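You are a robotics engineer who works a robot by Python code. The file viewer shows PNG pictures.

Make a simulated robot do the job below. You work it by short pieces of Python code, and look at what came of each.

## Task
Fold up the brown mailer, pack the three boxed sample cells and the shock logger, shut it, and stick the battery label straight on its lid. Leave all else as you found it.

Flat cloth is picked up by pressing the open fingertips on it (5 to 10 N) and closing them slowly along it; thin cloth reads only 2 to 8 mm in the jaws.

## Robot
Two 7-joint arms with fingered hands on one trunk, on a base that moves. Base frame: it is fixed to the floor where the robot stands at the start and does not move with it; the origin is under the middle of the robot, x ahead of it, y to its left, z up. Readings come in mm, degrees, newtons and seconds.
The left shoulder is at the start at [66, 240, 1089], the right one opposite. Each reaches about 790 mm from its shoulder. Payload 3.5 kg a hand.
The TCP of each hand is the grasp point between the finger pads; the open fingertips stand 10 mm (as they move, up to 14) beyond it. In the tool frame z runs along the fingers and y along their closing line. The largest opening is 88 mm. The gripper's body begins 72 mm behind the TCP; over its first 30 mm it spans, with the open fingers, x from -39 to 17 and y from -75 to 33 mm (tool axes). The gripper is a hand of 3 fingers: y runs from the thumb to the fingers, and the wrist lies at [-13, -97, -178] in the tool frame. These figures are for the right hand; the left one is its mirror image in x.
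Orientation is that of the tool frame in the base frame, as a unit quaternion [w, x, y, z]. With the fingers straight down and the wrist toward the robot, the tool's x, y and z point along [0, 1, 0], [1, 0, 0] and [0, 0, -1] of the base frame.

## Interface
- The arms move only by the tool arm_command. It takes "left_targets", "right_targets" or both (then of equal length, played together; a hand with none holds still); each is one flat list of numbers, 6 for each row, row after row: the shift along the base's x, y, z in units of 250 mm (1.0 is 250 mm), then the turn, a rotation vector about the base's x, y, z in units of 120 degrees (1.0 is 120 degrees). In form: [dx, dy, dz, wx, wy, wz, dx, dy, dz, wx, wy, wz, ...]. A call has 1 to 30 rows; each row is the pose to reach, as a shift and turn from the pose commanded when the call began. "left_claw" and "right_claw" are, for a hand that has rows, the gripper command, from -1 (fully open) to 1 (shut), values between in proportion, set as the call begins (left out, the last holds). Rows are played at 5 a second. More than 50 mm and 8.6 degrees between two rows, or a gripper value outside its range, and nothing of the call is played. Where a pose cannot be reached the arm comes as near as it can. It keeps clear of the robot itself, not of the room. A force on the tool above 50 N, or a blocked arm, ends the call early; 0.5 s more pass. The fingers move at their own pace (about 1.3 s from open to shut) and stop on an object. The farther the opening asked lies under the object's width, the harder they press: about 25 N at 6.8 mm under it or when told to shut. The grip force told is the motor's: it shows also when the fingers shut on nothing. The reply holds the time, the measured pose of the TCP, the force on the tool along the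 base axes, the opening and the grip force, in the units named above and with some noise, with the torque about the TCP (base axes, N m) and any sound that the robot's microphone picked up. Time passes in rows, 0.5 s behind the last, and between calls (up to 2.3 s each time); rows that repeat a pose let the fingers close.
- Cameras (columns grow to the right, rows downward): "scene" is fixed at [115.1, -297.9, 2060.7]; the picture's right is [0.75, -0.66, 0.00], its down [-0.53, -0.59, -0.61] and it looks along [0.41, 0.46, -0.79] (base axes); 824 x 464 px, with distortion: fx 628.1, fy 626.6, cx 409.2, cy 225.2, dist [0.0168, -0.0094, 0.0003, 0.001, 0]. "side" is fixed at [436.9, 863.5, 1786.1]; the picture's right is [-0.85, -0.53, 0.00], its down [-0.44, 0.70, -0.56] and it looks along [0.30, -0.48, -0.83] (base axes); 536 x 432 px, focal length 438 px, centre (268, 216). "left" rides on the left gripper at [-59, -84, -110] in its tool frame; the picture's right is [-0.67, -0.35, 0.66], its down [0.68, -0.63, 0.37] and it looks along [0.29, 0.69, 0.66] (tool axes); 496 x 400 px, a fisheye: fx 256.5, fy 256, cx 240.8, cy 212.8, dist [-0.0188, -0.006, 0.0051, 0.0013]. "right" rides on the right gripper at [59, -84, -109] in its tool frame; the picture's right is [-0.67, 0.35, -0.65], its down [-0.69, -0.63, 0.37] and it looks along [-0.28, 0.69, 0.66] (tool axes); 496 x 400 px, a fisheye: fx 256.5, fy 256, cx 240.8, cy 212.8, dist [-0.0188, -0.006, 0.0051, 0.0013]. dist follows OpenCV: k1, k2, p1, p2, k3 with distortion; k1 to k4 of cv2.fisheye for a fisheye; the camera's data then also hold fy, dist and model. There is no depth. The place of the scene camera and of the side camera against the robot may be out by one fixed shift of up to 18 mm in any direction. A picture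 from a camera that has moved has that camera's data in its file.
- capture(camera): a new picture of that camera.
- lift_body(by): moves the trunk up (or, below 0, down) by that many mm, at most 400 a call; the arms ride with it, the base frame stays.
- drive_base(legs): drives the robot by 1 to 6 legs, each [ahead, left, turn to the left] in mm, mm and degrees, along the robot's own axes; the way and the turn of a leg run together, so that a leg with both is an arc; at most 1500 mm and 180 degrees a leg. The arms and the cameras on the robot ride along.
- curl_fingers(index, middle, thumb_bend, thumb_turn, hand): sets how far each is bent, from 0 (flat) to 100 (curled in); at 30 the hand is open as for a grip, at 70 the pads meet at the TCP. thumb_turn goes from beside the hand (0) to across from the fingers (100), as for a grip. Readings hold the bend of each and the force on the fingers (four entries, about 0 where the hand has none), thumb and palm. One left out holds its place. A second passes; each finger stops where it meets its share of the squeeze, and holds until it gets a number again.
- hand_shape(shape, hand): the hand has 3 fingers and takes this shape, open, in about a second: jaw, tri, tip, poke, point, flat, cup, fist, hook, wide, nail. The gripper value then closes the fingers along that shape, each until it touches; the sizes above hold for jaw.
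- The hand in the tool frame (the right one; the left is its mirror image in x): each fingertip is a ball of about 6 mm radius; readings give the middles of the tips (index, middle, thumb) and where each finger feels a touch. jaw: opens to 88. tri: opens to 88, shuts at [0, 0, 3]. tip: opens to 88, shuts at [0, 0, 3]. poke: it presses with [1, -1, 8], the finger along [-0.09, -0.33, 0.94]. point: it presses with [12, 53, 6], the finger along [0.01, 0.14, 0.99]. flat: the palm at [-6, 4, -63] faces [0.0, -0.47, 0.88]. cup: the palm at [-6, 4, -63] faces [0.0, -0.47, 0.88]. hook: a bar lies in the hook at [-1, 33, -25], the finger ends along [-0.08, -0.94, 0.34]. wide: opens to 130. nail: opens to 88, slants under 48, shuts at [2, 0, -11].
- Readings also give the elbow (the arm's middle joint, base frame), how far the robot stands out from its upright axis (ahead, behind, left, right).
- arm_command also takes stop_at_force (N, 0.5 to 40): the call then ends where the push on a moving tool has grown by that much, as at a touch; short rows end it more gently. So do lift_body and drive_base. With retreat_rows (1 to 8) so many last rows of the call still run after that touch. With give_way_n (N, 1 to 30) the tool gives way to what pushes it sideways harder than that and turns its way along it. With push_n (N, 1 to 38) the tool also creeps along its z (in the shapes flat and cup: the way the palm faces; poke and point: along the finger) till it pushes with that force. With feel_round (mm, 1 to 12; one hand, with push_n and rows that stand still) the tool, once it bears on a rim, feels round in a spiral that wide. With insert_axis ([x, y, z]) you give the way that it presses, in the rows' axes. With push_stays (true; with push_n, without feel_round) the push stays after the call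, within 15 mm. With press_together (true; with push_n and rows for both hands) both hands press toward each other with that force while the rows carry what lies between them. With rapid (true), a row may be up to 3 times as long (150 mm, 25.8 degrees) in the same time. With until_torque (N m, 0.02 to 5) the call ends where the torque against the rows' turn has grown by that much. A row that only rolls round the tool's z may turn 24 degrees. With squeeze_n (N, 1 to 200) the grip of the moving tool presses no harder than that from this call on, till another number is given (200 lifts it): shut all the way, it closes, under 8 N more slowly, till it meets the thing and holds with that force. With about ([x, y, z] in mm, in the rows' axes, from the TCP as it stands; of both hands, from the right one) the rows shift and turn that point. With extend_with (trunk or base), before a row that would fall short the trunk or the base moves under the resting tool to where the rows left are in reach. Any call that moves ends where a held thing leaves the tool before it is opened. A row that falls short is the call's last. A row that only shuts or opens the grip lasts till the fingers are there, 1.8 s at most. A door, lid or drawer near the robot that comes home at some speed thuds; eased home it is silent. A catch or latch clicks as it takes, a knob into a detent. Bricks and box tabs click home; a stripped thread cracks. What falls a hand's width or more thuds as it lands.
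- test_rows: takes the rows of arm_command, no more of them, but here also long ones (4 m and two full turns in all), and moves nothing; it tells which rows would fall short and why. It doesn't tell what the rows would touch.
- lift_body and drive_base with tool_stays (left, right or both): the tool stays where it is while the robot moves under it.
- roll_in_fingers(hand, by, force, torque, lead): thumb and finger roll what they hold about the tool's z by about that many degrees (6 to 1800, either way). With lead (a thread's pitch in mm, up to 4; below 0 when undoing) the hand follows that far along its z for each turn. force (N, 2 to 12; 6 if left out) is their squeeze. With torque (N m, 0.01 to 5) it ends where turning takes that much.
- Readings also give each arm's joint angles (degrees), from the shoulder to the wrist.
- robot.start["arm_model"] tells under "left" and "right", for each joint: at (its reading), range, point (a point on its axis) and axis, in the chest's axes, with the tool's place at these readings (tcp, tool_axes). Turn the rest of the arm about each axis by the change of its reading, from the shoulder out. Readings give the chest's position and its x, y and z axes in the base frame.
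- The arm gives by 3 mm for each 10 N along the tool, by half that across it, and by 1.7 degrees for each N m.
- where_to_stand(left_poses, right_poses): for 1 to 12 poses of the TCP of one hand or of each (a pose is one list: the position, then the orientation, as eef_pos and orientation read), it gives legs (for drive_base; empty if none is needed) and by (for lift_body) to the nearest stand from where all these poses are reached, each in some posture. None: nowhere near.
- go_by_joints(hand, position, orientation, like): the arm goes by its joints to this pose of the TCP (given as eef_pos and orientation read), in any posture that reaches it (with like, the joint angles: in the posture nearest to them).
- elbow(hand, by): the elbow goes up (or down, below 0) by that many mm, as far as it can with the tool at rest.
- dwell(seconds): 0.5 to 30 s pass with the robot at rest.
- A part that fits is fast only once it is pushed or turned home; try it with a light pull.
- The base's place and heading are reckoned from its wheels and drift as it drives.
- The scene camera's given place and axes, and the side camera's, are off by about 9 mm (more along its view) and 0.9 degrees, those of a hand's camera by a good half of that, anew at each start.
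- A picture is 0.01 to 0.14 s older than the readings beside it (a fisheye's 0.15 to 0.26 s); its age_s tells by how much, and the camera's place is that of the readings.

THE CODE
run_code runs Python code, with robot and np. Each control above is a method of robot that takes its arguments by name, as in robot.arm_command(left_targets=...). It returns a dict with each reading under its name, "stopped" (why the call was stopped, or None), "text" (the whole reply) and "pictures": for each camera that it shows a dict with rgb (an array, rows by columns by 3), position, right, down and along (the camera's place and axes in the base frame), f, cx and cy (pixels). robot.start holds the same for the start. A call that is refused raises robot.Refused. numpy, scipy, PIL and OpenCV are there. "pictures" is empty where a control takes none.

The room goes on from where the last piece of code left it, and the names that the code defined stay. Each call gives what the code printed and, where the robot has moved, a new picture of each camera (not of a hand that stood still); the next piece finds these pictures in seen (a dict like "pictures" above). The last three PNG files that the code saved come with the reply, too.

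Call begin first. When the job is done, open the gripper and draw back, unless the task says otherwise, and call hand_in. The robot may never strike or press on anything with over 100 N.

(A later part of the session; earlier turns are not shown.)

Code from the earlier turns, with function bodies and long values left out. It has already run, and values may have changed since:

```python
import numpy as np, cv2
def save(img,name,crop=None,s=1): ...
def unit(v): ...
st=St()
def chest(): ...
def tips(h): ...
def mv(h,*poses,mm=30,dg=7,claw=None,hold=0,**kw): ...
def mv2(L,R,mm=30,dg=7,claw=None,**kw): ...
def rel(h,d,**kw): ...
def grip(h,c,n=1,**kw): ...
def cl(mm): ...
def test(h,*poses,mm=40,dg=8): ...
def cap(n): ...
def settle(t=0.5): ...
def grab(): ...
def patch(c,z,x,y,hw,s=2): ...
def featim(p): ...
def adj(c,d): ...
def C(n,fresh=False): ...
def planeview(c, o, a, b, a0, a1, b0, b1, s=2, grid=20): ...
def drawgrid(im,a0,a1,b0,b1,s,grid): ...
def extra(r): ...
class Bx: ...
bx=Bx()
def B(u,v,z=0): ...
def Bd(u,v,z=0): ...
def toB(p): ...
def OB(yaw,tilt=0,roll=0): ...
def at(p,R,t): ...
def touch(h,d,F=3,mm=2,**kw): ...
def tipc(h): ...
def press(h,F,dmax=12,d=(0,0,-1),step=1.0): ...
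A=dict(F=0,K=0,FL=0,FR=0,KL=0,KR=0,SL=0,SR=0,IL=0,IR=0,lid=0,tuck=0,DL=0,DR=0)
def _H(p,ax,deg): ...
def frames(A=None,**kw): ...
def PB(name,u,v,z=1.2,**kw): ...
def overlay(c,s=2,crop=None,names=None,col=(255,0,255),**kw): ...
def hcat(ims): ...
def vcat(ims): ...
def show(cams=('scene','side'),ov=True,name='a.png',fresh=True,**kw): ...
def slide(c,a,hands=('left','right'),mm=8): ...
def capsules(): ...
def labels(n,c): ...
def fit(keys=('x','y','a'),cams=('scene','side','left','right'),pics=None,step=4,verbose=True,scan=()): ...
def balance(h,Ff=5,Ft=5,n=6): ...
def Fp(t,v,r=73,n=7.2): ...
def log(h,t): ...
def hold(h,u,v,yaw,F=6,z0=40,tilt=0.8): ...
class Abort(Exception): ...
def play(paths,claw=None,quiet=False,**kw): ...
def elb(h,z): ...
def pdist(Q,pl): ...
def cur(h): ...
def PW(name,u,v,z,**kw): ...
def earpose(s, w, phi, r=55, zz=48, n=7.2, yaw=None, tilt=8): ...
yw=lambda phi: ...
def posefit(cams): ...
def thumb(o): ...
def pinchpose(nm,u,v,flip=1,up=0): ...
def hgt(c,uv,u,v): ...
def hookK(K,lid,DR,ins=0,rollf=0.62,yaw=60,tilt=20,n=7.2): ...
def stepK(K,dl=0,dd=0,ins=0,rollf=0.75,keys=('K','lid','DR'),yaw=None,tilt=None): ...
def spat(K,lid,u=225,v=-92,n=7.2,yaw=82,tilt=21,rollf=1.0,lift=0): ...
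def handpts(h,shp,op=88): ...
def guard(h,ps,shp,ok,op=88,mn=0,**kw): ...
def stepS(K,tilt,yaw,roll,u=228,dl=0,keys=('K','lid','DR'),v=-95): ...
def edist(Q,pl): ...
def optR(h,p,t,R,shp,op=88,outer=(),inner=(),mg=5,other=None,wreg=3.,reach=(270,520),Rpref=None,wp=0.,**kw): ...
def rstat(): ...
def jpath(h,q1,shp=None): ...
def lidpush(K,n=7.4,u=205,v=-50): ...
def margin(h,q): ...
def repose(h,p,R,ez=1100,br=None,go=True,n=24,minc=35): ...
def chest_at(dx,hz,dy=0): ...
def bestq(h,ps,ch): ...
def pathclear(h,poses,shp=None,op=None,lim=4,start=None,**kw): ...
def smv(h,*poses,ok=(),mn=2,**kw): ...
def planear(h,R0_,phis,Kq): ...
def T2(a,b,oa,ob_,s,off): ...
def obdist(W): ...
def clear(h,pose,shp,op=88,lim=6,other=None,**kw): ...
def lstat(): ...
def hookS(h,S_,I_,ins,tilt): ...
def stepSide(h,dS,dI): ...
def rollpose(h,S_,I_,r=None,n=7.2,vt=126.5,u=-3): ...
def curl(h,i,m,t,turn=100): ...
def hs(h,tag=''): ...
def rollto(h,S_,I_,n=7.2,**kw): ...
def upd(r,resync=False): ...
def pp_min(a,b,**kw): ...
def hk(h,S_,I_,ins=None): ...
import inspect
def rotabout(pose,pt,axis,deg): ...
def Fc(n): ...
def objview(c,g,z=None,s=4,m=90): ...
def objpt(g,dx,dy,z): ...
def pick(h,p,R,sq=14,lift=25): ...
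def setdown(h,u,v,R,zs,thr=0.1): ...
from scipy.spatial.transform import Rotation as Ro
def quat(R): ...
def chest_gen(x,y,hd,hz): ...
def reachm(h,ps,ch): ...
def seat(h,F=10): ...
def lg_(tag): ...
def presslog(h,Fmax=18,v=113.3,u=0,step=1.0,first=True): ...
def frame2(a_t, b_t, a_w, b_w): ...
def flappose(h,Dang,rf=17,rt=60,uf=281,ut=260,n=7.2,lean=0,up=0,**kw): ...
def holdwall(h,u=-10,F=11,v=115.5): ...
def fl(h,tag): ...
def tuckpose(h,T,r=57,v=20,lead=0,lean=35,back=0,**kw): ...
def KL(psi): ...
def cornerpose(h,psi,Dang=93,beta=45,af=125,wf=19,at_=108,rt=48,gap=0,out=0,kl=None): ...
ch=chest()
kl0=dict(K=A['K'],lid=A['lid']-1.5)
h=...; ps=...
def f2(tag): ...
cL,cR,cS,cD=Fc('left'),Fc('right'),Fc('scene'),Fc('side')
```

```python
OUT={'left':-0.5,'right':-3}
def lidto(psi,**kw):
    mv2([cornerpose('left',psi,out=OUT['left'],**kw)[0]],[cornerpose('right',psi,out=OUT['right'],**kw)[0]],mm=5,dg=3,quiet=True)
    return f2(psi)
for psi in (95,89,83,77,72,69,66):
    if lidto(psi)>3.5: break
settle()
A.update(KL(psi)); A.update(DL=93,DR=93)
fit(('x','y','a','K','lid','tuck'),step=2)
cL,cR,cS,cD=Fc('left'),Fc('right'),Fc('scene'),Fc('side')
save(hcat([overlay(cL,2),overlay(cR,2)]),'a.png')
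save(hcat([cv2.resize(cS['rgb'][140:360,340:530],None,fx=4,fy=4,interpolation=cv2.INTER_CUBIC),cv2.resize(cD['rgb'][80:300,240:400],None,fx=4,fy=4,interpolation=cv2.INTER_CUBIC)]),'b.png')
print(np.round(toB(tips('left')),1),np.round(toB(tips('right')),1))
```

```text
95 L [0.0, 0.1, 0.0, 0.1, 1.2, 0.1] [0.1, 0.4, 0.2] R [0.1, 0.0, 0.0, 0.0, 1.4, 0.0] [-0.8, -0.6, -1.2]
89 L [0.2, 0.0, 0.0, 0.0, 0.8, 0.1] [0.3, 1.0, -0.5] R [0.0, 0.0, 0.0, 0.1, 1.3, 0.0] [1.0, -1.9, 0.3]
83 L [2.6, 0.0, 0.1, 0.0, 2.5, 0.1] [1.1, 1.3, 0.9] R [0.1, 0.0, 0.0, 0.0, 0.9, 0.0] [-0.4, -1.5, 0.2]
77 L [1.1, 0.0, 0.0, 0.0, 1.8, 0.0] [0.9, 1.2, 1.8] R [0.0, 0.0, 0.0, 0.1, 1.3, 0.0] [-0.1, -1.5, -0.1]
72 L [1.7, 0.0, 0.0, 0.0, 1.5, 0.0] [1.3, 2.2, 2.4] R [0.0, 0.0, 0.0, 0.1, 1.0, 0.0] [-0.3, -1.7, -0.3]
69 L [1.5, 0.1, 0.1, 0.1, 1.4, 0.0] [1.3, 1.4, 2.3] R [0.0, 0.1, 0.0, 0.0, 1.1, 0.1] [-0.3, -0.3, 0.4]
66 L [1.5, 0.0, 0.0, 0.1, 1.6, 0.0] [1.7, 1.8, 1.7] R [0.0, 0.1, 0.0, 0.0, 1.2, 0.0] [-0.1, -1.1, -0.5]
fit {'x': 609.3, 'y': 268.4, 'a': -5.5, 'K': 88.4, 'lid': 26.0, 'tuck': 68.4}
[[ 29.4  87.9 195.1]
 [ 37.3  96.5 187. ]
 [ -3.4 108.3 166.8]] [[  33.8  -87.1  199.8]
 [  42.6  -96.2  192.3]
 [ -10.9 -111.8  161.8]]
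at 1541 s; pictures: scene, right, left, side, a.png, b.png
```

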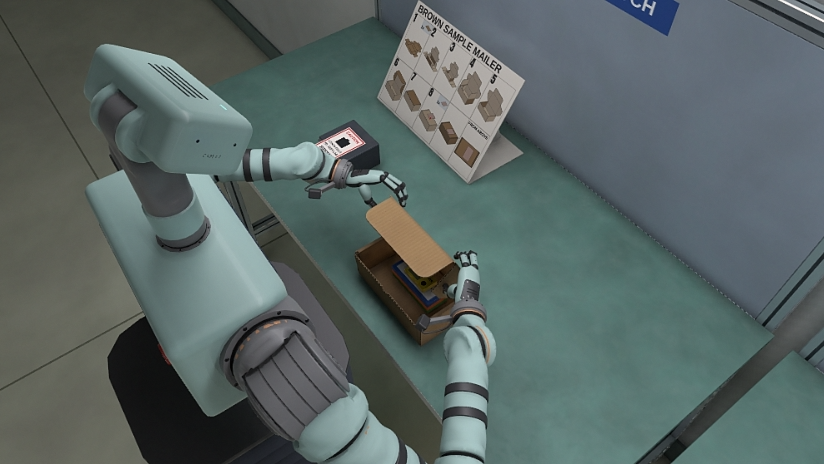

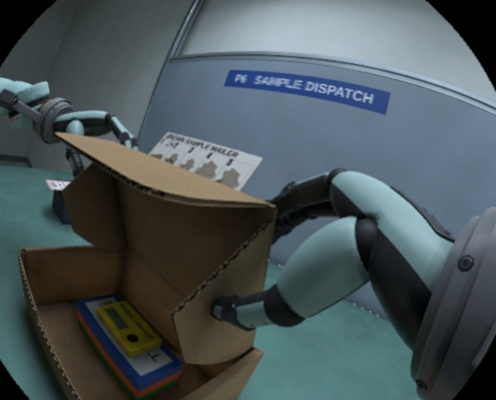

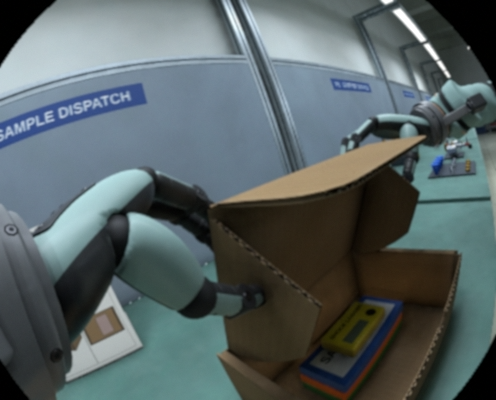

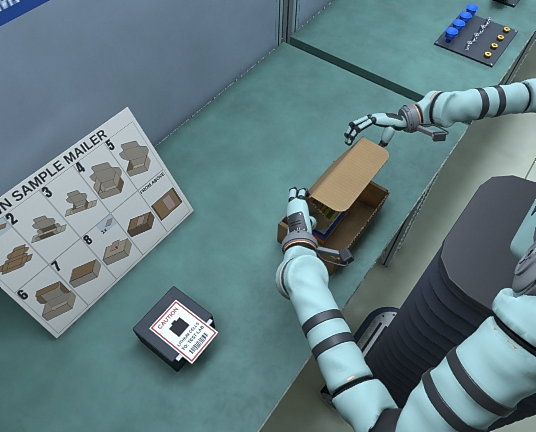

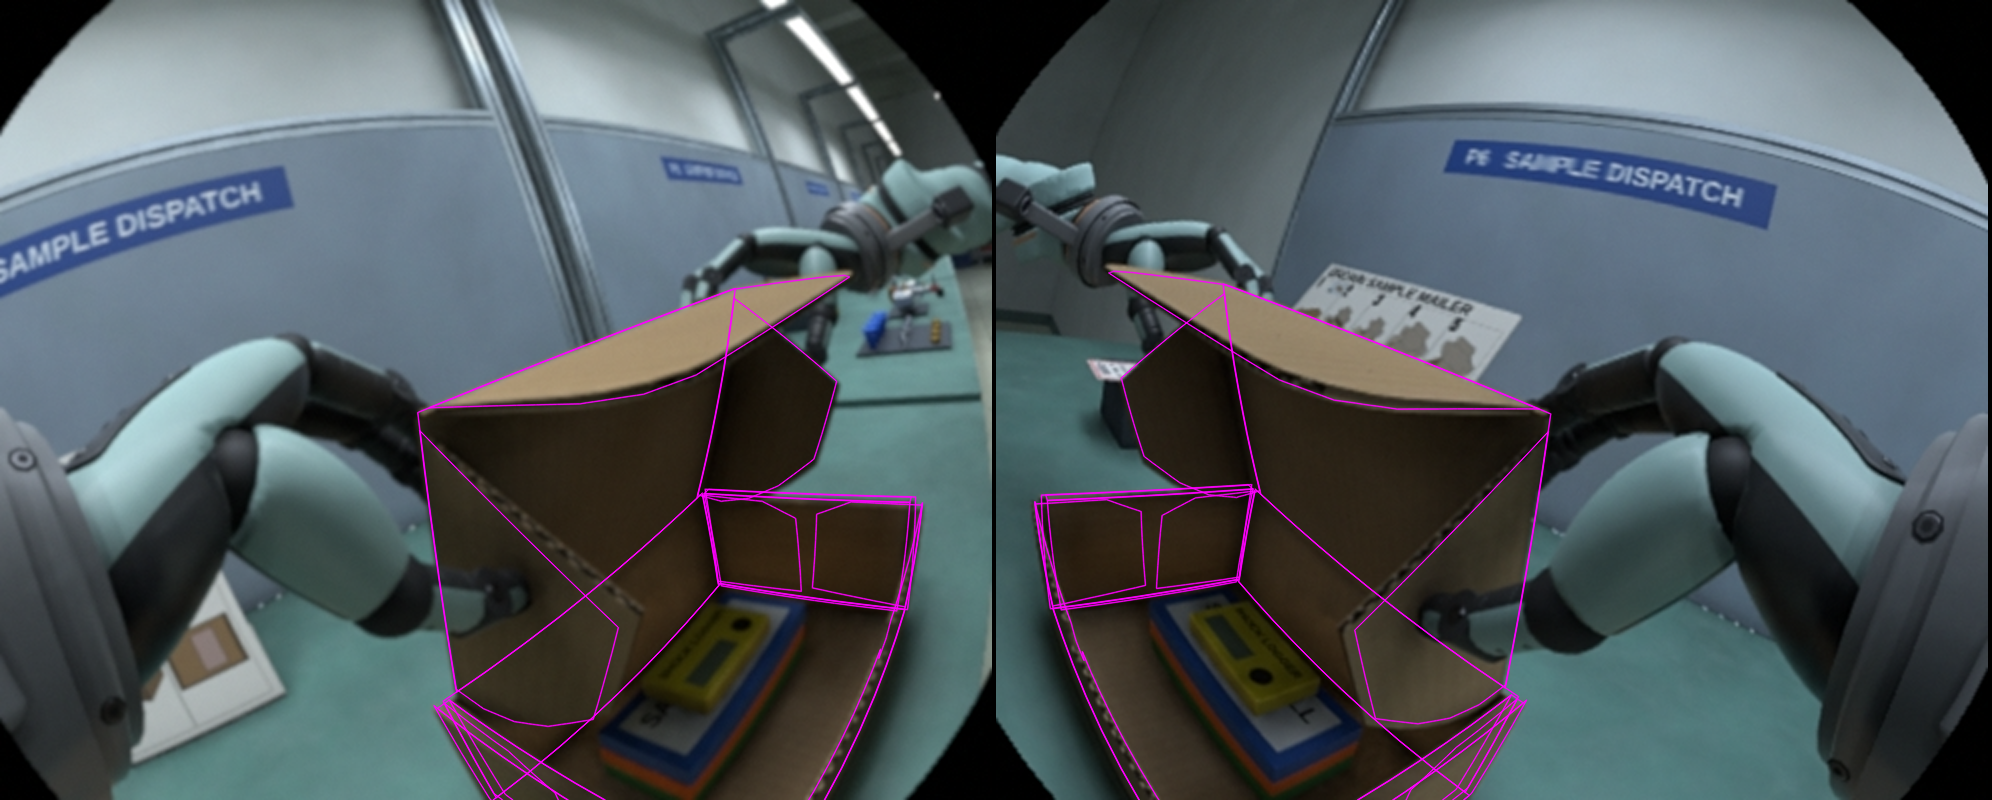

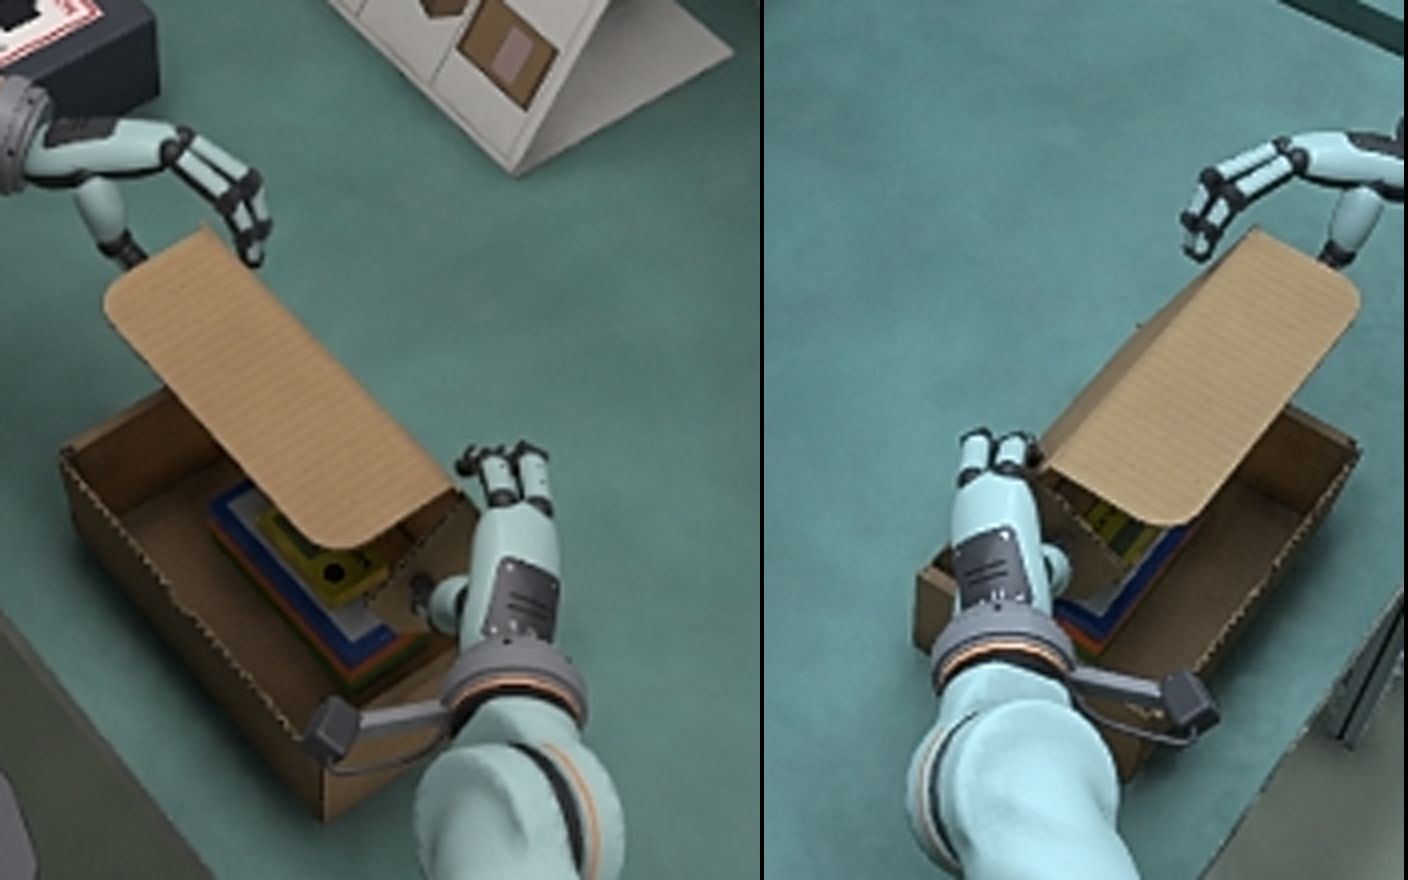

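```python
for h in ('left','right'): print(h,st.r[h+'_opening'],st.r[h+'_bend'],st.r[h+'_gripper_force'],st.r[h+'_fingertips'],st.r[h+'_touch'],st.r[h+'_elbow'])
upd(robot.dwell(seconds=1))
for h in ('left','right'): print(h,st.r[h+'_opening'],st.r[h+'_bend'],st.r[h+'_gripper_force'],st.r[h+'_finger forces'])
```

```text
left 32.7 [54.0, 56.0, 54.0, 100.0] 0.4 [[-4.8, 23.0, 4.1], [9.4, 21.4, 4.5], [0.3, -24.6, 2.0]] [[-6.7, 19.1, 3.8], None, [-2.5, -22.9, 6.2]] [314.8, 704.1, 1134.1]
right 49.8 [48.0, 47.0, 47.0, 100.0] 0.1 [[5.8, 31.2, 2.8], [-8.9, 30.8, 2.9], [0.0, -32.1, 1.3]] [None, None, [2.4, -29.9, 5.8]] [269.7, -164.7, 1130.5]
left 32.9 [54.0, 56.0, 55.0, 100.0] 0.1 [1.1, 0.0, 0.0, 0.0, 1.5, 0.1]
right 53.7 [48.0, 47.0, 43.0, 99.0] 0.1 [0.0, 0.1, 0.0, 0.0, 1.4, 0.0]
at 1542 s; pictures: scene, right, side
```

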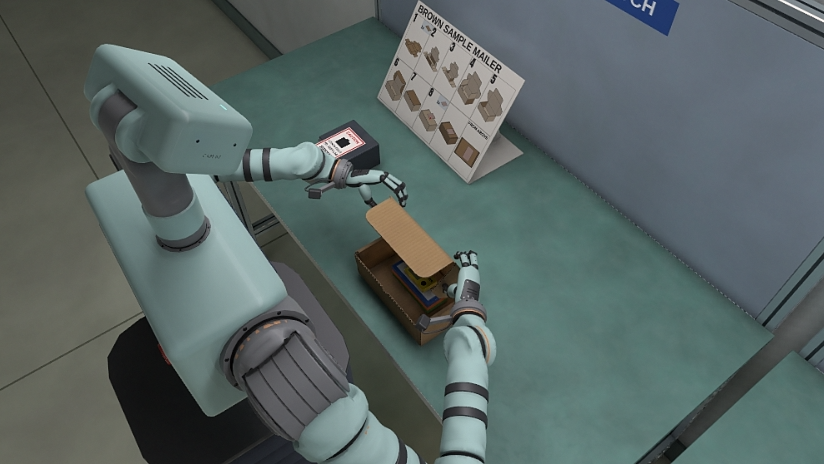

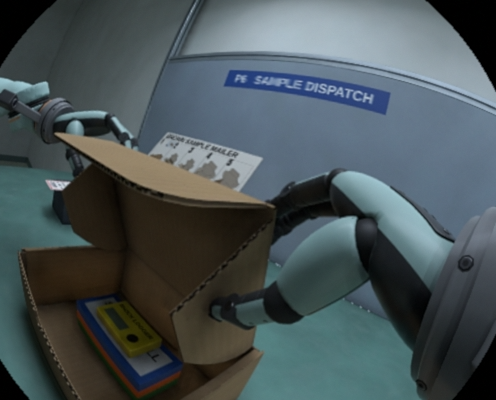

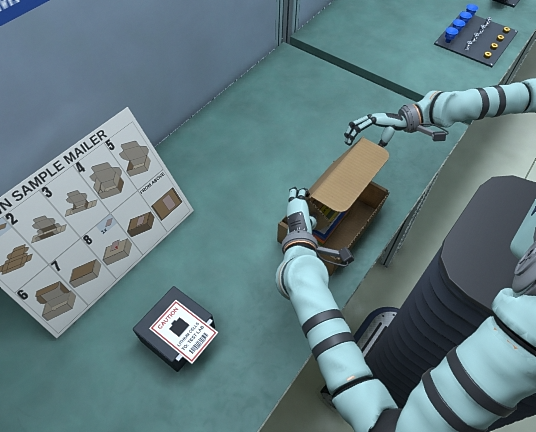

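```python
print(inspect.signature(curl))
for h in ('right','left'):
    upd(robot.curl_fingers(index=47,middle=47,thumb_bend=47,thumb_turn=100,hand=h)); print(h,st.r[h+'_opening'],st.r[h+'_bend'],st.r[h+'_finger forces'],st.r[h+'_fingertips'])
OUT={'left':-1,'right':-2}
for psi in (65,61,57,53,49,46,43):
    f=lidto(psi); print('    ',st.r['left_opening'],st.r['right_opening'],np.round([toB(tips(h))[2][1] for h in ('left','right')],1))
    if f>3.5: break
settle()
A.update(KL(psi)); A.update(DL=93,DR=93)
fit(('x','y','a','K','lid','tuck'),step=2)
cL,cR,cS,cD=Fc('left'),Fc('right'),Fc('scene'),Fc('side')
save(hcat([overlay(cL,2),overlay(cR,2)]),'a.png')
save(hcat([cv2.resize(cS['rgb'][140:360,340:530],None,fx=4,fy=4,interpolation=cv2.INTER_CUBIC),cv2.resize(cD['rgb'][80:300,240:400],None,fx=4,fy=4,interpolation=cv2.INTER_CUBIC)]),'b.png')
print(np.round(toB(tips('left')),1),np.round(toB(tips('right')),1),st.r['left_elbow'],st.r['right_elbow'])
```

```text
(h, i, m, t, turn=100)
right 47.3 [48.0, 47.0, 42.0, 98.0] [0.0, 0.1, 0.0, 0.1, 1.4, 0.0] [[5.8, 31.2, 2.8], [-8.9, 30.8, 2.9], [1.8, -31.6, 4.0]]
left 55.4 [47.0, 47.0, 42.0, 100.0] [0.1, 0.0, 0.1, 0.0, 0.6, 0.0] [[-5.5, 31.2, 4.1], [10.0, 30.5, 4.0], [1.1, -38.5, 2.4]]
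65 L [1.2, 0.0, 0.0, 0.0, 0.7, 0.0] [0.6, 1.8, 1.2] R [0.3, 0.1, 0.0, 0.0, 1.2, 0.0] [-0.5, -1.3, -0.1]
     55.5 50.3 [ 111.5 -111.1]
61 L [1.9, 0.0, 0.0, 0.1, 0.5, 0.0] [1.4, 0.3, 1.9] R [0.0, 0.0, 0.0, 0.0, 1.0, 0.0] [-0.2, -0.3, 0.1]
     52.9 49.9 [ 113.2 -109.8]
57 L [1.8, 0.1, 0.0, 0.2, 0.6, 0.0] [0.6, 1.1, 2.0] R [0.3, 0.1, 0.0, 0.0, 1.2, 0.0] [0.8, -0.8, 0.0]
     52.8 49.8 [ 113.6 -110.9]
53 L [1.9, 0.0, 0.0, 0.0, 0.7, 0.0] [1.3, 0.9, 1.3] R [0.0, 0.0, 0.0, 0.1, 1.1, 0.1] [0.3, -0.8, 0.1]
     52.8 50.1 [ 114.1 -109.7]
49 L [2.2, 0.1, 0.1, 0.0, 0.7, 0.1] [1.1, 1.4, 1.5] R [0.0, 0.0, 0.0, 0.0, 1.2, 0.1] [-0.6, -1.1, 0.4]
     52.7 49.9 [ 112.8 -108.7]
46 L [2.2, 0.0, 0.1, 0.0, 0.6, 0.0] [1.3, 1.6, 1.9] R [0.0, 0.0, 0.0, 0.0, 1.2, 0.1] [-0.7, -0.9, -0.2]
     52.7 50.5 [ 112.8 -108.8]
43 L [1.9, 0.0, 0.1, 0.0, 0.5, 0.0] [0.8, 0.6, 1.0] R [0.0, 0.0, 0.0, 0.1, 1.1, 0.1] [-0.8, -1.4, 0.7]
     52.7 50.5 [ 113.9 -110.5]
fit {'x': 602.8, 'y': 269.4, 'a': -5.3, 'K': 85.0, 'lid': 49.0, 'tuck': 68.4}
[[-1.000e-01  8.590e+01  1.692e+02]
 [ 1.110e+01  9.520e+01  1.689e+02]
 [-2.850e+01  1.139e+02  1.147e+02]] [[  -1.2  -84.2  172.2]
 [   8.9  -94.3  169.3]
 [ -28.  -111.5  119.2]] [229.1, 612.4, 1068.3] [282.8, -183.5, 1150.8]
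at 1551 s; pictures: scene, right, left, side, a.png, b.png
```

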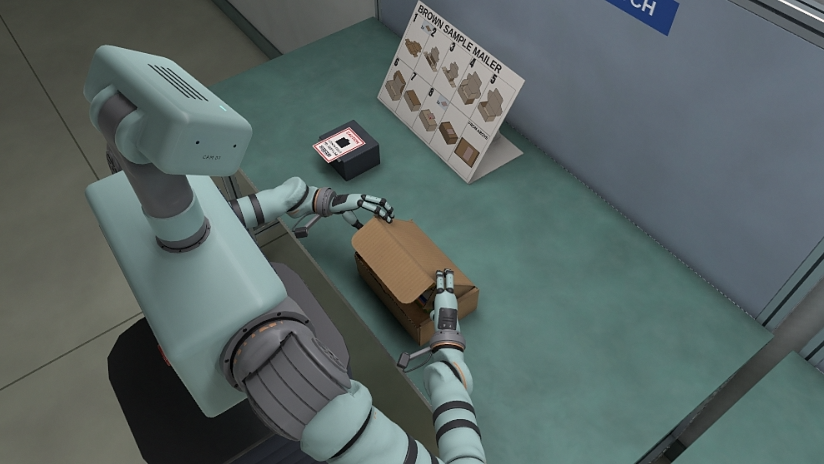

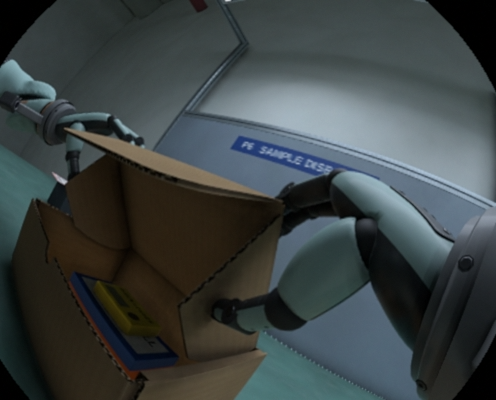

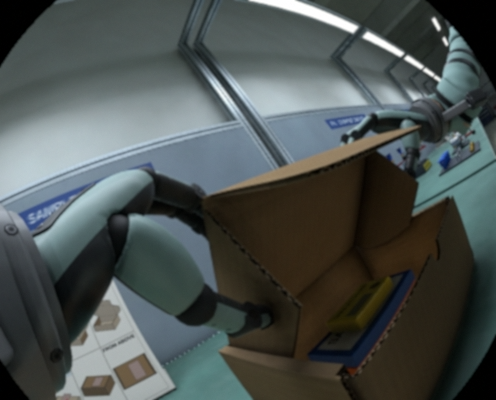

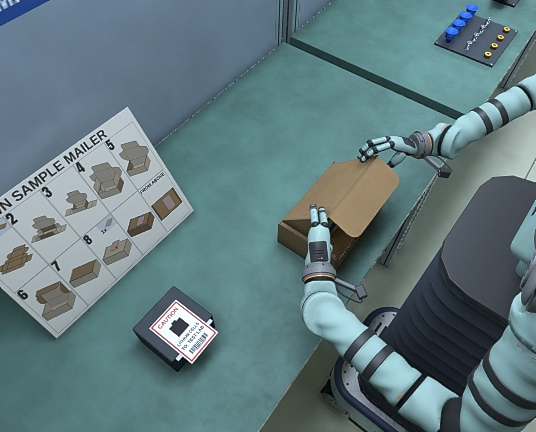

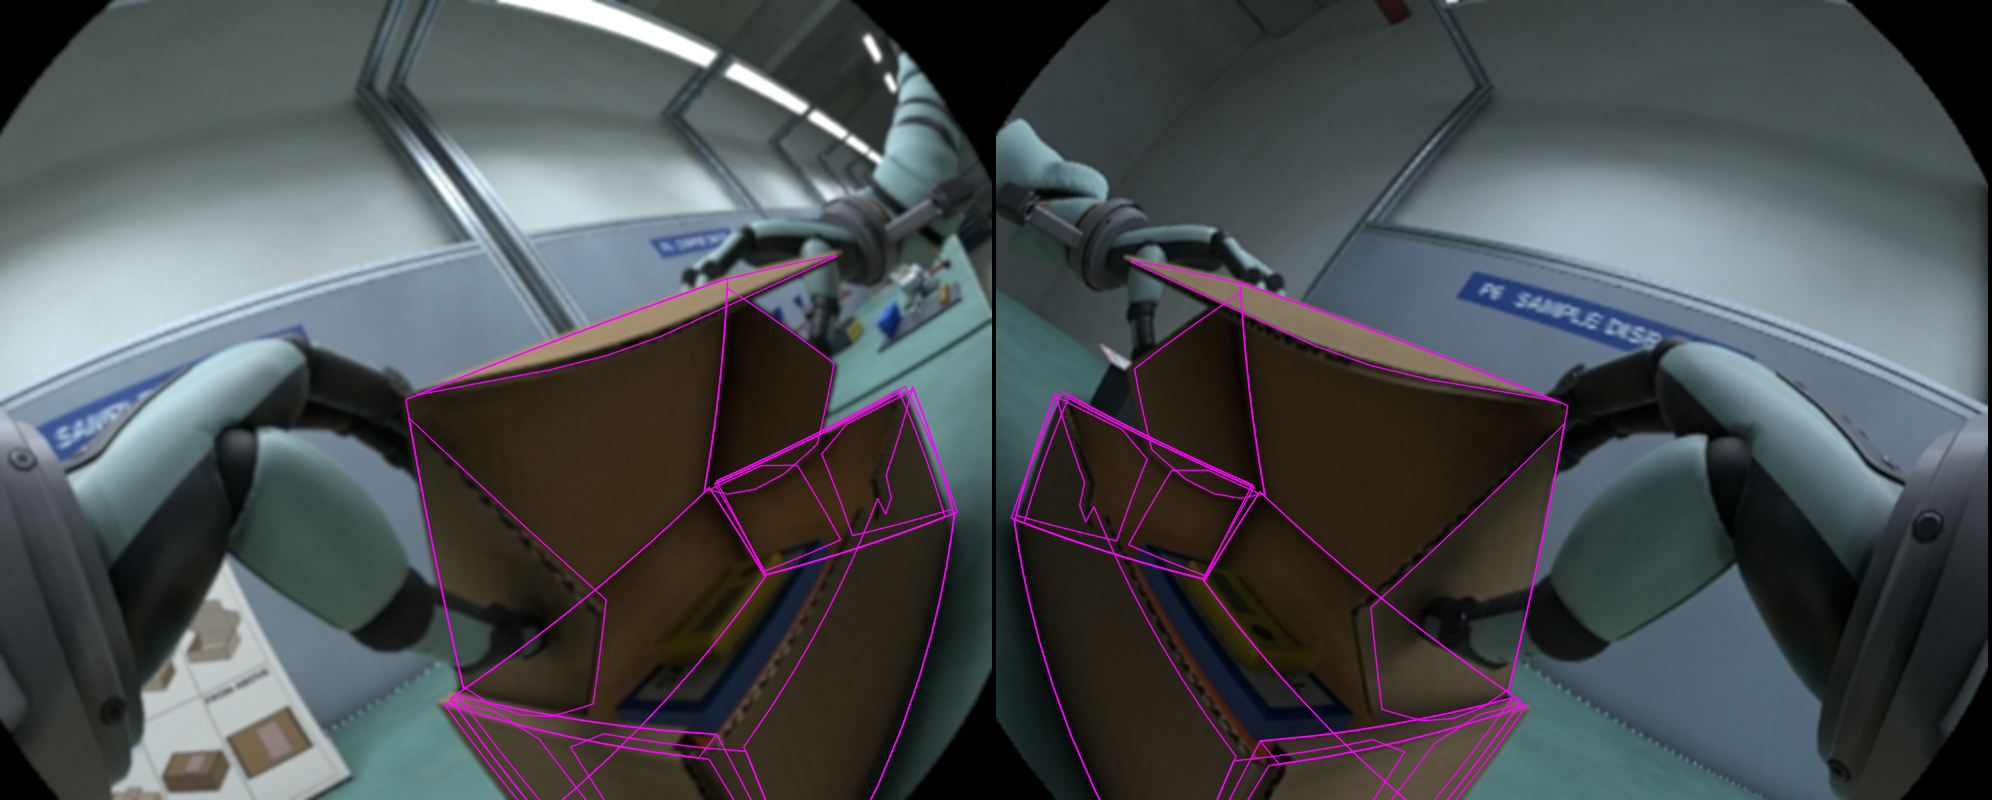

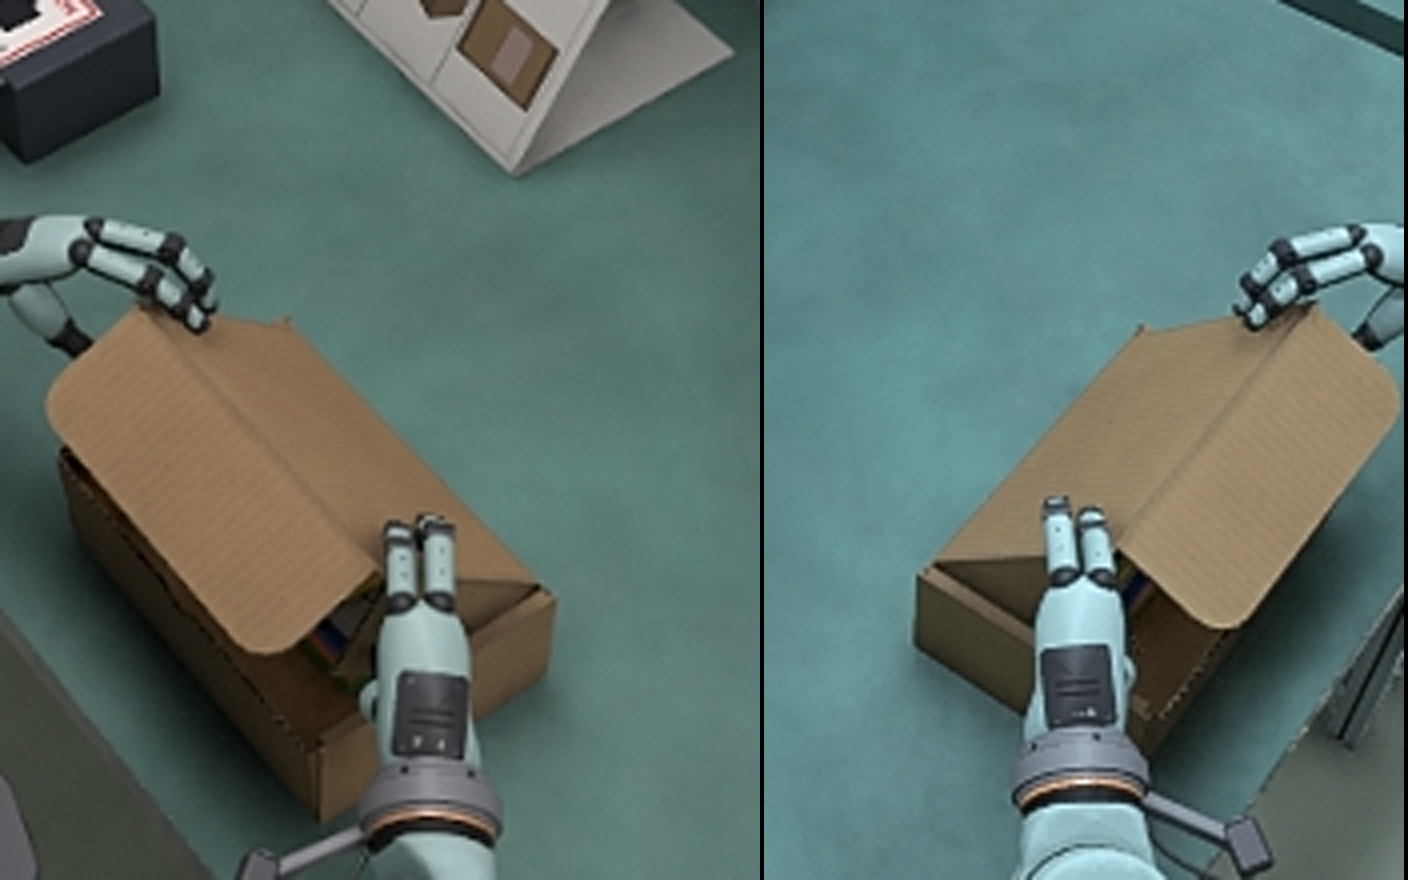

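```python
bx.c[:]=[609.3,268.4]; bx.a=-5.5; A.update(K=88,lid=47)
fit(('x','y','a','K','lid','tuck'),cams=('scene','side'),step=2)
c_new,a_new=bx.c.copy(),bx.a
bx.c[:]=[609.3,268.4]; bx.a=-5.5
for psi in (40,37):
    f=lidto(psi); print('    ',st.r['left_opening'],st.r['right_opening'],np.round([toB(tips(h))[2] for h in ('left','right')],1).tolist())
    if f>3.5: break
settle()
A.update(K=88,lid=54)
fit(('x','y','a','K','lid','tuck'),cams=('scene','side'),step=2)
cL,cR,cS,cD=Fc('left'),Fc('right'),Fc('scene'),Fc('side')
save(hcat([overlay(cL,2),overlay(cR,2)]),'a.png')
save(hcat([overlay(cS,4,(340,140,530,360)),overlay(cD,4,(240,80,400,300))]),'b.png')
```

```text
fit {'x': 607.8, 'y': 268.4, 'a': -5.7, 'K': 90.2, 'lid': 44.4, 'tuck': 66.9}
40 L [2.0, 0.0, 0.0, 0.0, 0.8, 0.0] [1.8, 0.6, 1.7] R [0.0, 0.0, 0.0, 0.1, 0.9, 0.0] [-1.2, -0.2, 0.5]
     52.7 50.6 [[-36.9, 113.4, 108.5], [-35.6, -109.3, 115.6]]
37 L [1.8, 0.0, 0.1, 0.0, 0.5, 0.0] [0.1, 1.1, 2.1] R [0.0, 0.1, 0.0, 0.1, 1.1, 0.1] [0.4, -1.2, 0.1]
     52.4 49.9 [[-38.2, 112.9, 103.3], [-37.6, -110.6, 108.6]]
fit {'x': 605.8, 'y': 267.9, 'a': -5.5, 'K': 88.0, 'lid': 54.0, 'tuck': 65.4}
at 1554 s; pictures: scene, right, left, side, a.png, b.png
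```

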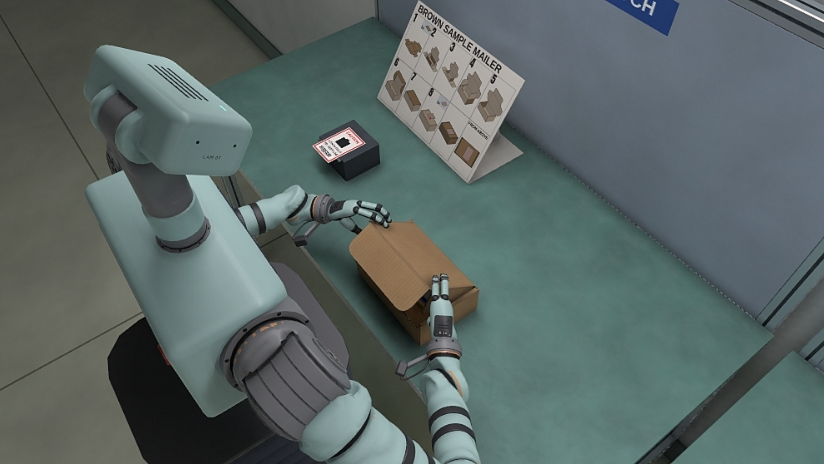

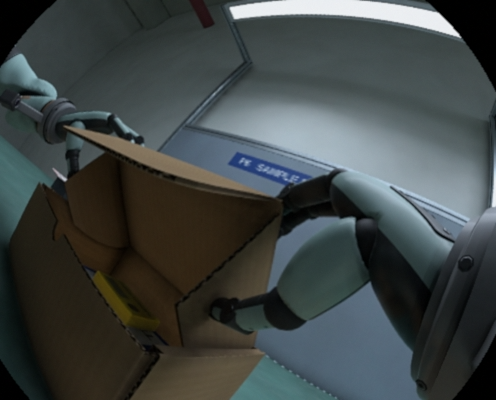

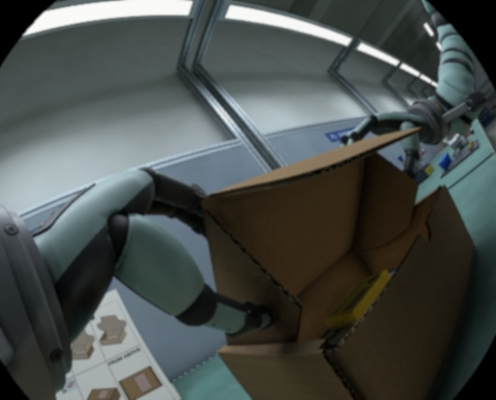

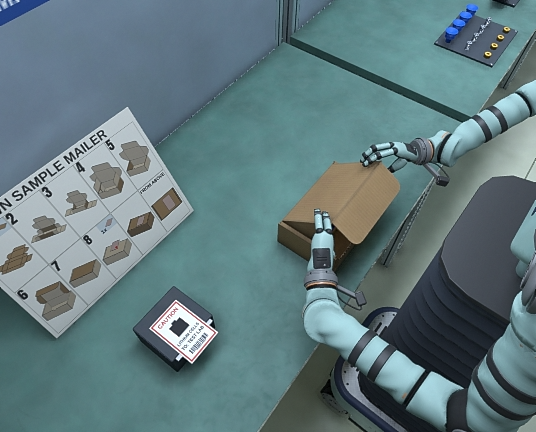

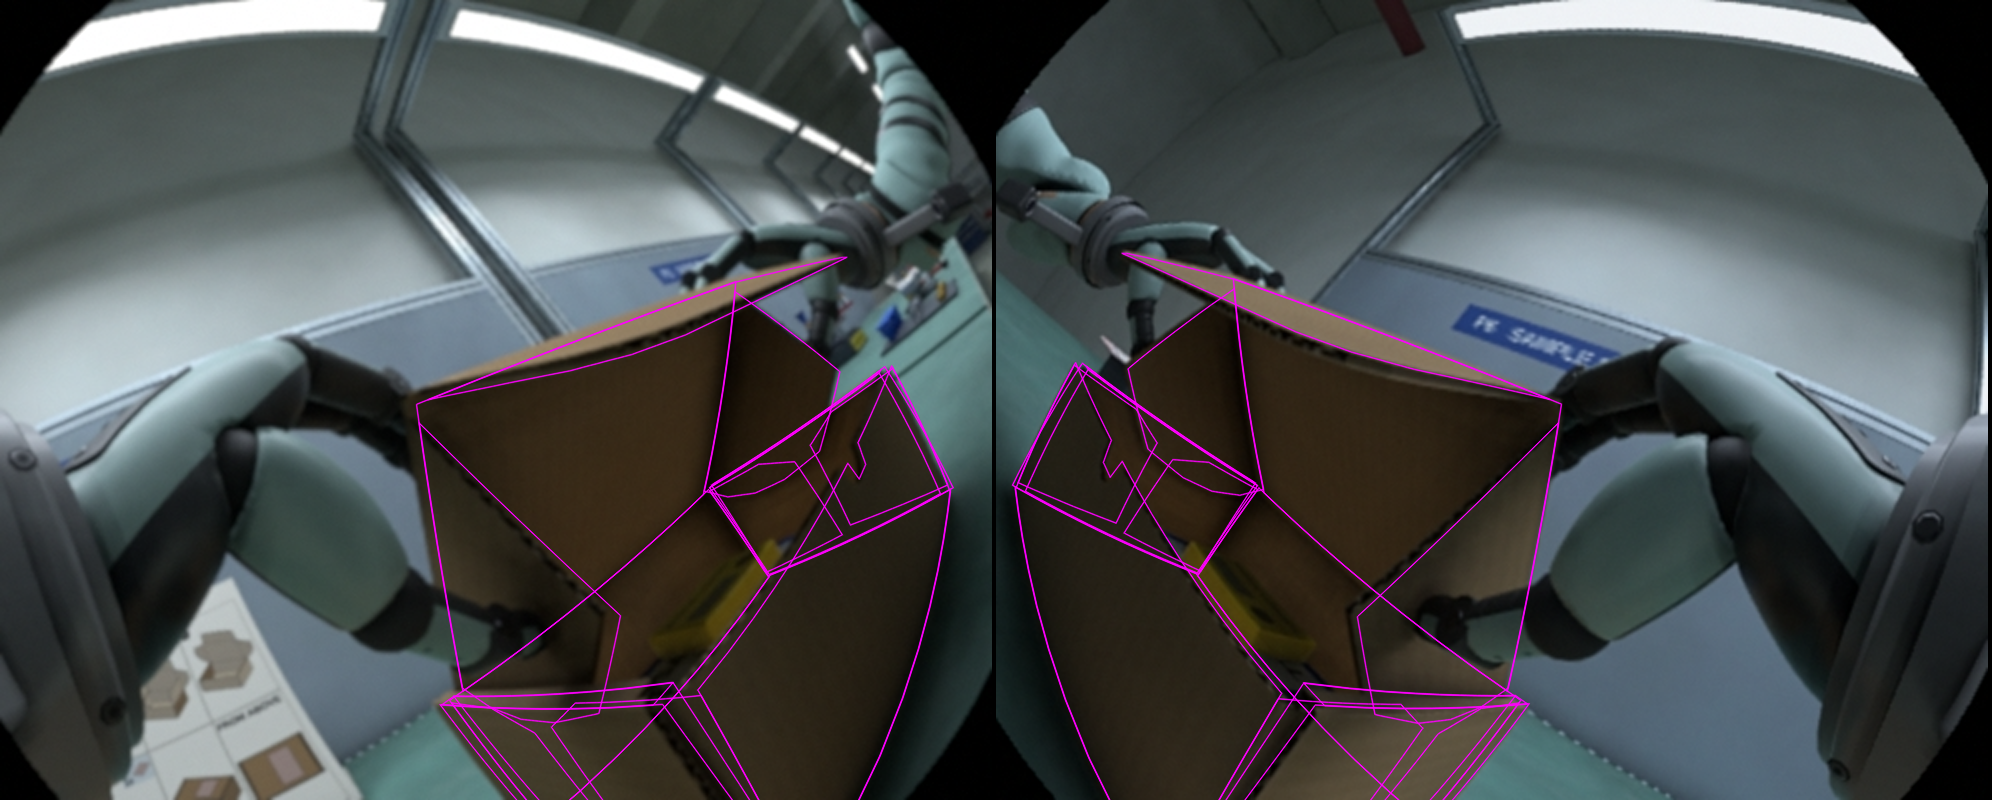

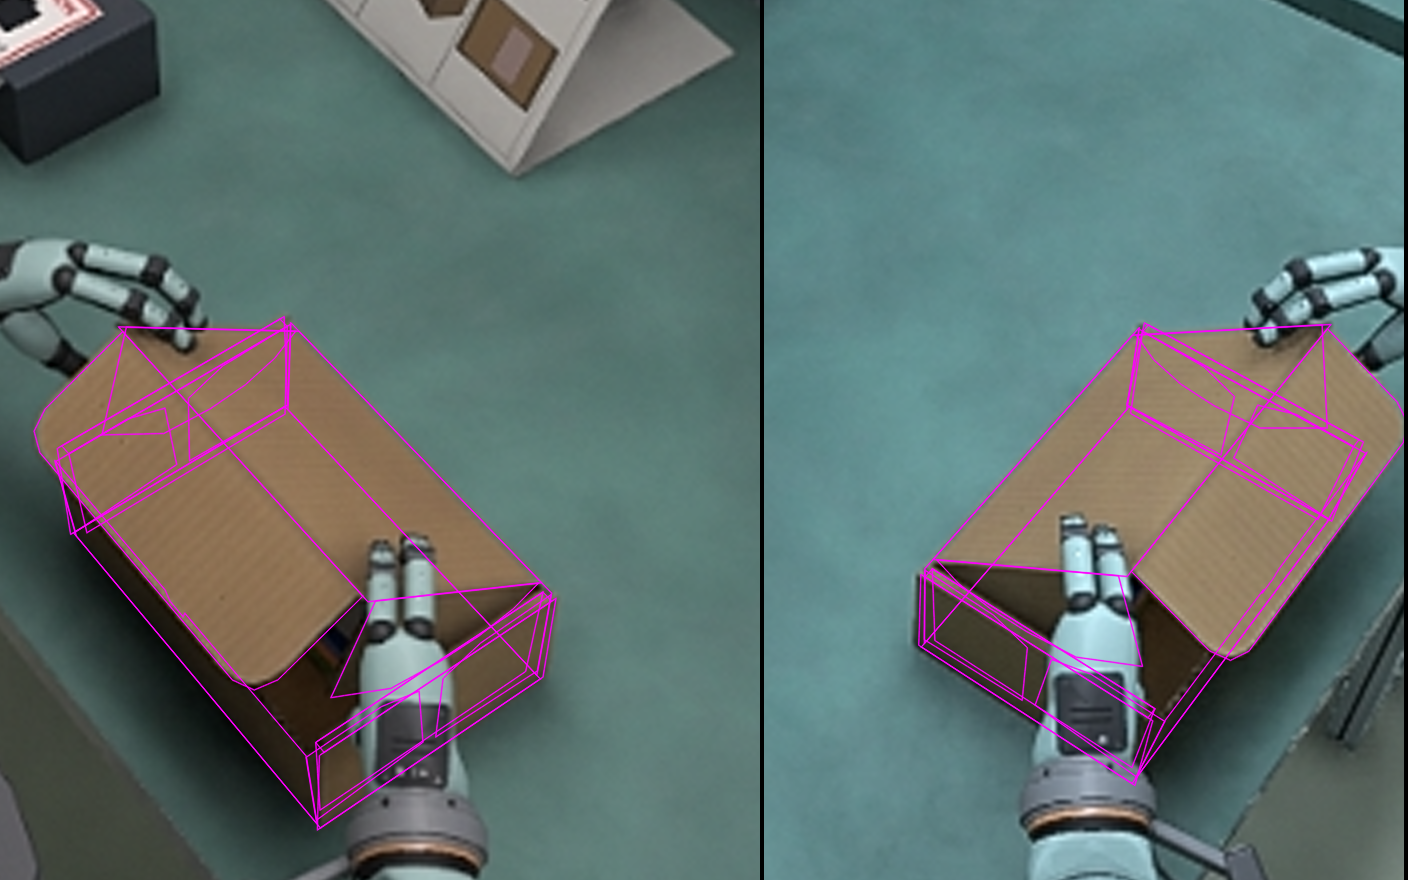

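```python
bx.c[:]=[608.5,268.4]; bx.a=-5.6; A.update(K=90,lid=52,tuck=66,DL=88,DR=88,F=85)
p,Rm=st.cmd['right']
mv('right',(p+Bd(0,-12,2),Rm),mm=4,quiet=True); f2('r out')
mv('right',(p+Bd(0,-60,15),Rm),mm=12,quiet=True); f2('r out')
# left: turn about the index tip
tI=np.array(st.r['left_fingertips'][0]); p,Rm=st.cmd['left']; PI=p+Rm@tI
from scipy.spatial.transform import Slerp
R1=OB(-85,22); sl=Slerp([0,1],Ro.from_matrix([Rm,R1]))
pl=[at(PI,sl(t).as_matrix(),tI) for t in np.linspace(0,1,9)[1:]]
tT=np.array(st.r['left_fingertips'][2]); tM=np.array(st.r['left_fingertips'][1])
for ps in pl: print(np.round(toB(ps[0]+ps[1]@tT)),np.round(toB(ps[0]+ps[1]@tM)),clear('left',ps,'jaw',52,lim=3))
print(np.round(toB(PI),1),test('left',*pl))
```

```text
r out L [1.7, 0.1, 0.0, 0.0, 0.6, 0.0] [1.4, 0.7, 1.6] R [0.1, 0.1, 0.0, 0.0, 0.0, 0.0] [-0.3, -0.2, 0.3]
r out L [1.7, 0.0, 0.1, 0.0, 0.9, 0.0] [0.4, 1.3, 2.1] R [0.1, 0.1, 0.1, 0.0, 0.1, 0.0] [0.1, -0.9, 0.0]
[-36. 119. 106.] [ -3.  93. 162.] {'index2-lid': 1.8, 'thumb2-DL': 0.5}
[-34. 125. 110.] [ -2.  92. 162.] {'index2-lid': 1.8}
[-32. 131. 114.] [ -2.  91. 163.] {'index2-lid': 1.9}
[-29. 136. 118.] [ -1.  90. 163.] {'index2-lid': 1.8}
[-26. 140. 123.] [ -1.  89. 163.] {'index2-lid': 1.8}
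[-23. 144. 128.] [ -1.  88. 163.] {'index2-lid': 1.7}
[-19. 147. 133.] [ -1.  86. 163.] {'index2-lid': 1.5}
[-15. 149. 138.] [ -0.  85. 163.] {'index2-lid': 1.3}
[-14.9  85.1 160.4] every row is in reach
left fingertips at the last pose, as now bent (base frame): [[601.0, 355.0, 1021.0], [616.0, 353.0, 1023.0], [608.0, 418.0, 999.0]]
at 1556 s; pictures: scene, right, side
```

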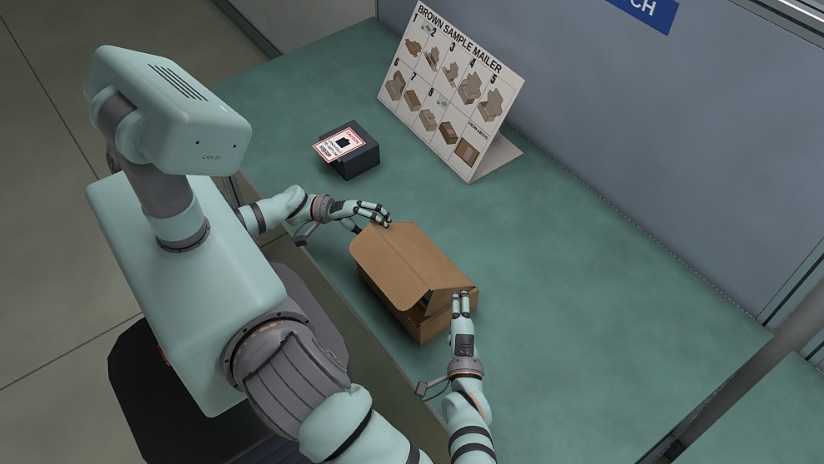

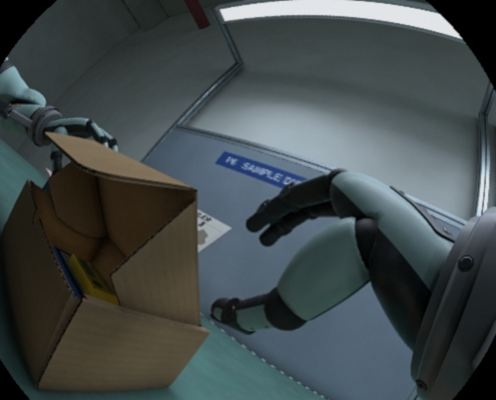

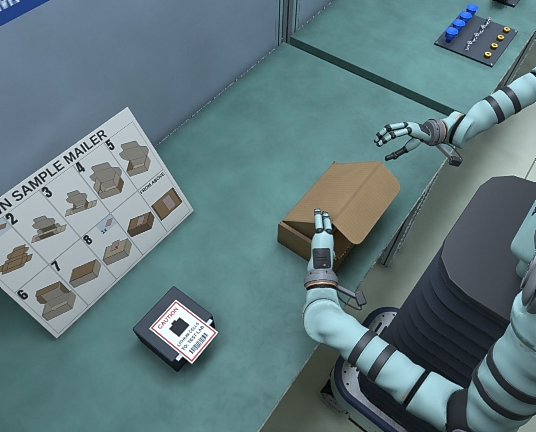

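```python
mv('left',*pl,mm=5,dg=4,hold=1,quiet=True); f2('turned'); print(np.round(toB(tips('left')),1),st.r['left_elbow'],st.r['left_joint angles'])
HU,HZ=77,81
def lidfinger(psi,a=121,v=85):
    t=np.radians(psi); return B(HU-a*np.cos(t)+7.2*np.sin(t),v,HZ+a*np.sin(t)+7.2*np.cos(t))
def leftpose(psi,**kw): return at(lidfinger(psi,**kw),R1,tI)
tMr=np.array([-9,8,3.])
def tuckfinger(psi,T,r=56,v=-25): return B(*PB('tuck',307+r,v,1.2-7.2,K=90,lid=90-psi,tuck=T))
for roll in (-15,-25):
  Rt=OB(85,10,roll)
  for psi,T in ((37,66),(37,85),(33,97),(29,103),(26,103),(23,102)):
    ps=at(tuckfinger(psi,T),Rt,tMr)
    print(roll,psi,T,np.round(toB(tuckfinger(psi,T))),'tip',np.round(PB('tuck',382,0,0,K=90,lid=90-psi,tuck=T)),bestq('right',ps,chest()),clear('right',ps,'jaw',4,lim=8,other=cur('left'),K=90,lid=90-psi,tuck=T))
```

```text
['stopped in row 4 (left hand): the held thing left the tool; the commanded pose is now the measured one']
left p [595.4, 373.9, 999.4] err [0. 0. 0.] 0.0 F [-0.2, 0.2, 0.6] open 59.8 g 0.2 ff [0.4, 0.1, 0.0, 0.1, 0.0, 0.0] q [-10, 22, -8, 98, 134, -56, -79] el [233, 620, 1073]
right p [568.4, 111.0, 1015.7] err [0.5 0.5 2. ] 0.2 F [-0.7, -0.7, 0.1] open 49.9 g 0.1 ff [0.0, 0.1, 0.1, 0.0, 0.1, 0.0] q [20, 56, -68, 101, 37, 44, -9] el [271, -210, 1180]
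Traceback (most recent call last):
  File "code162", line 1, in <module>
    mv('left',*pl,mm=5,dg=4,hold=1,quiet=True); f2('turned'); print(np.round(toB(tips('left')),1),st.r['left_elbow'],st.r['left_joint angles'])
    ~~^^^^^^^^^^^^^^^^^^^^^^^^^^^^^^^^^^^^^^^^
  File "code23", line 9, in play
    print(extra(r)); rep(); raise Abort(str(r['stopped']))
                            ^^^^^^^^^^^^^^^^^^^^^^^^^^^^^^
Abort: stopped in row 4 (left hand): the held thing left the tool; the commanded pose is now the measured one
at 1557 s; pictures: scene, left, side
```

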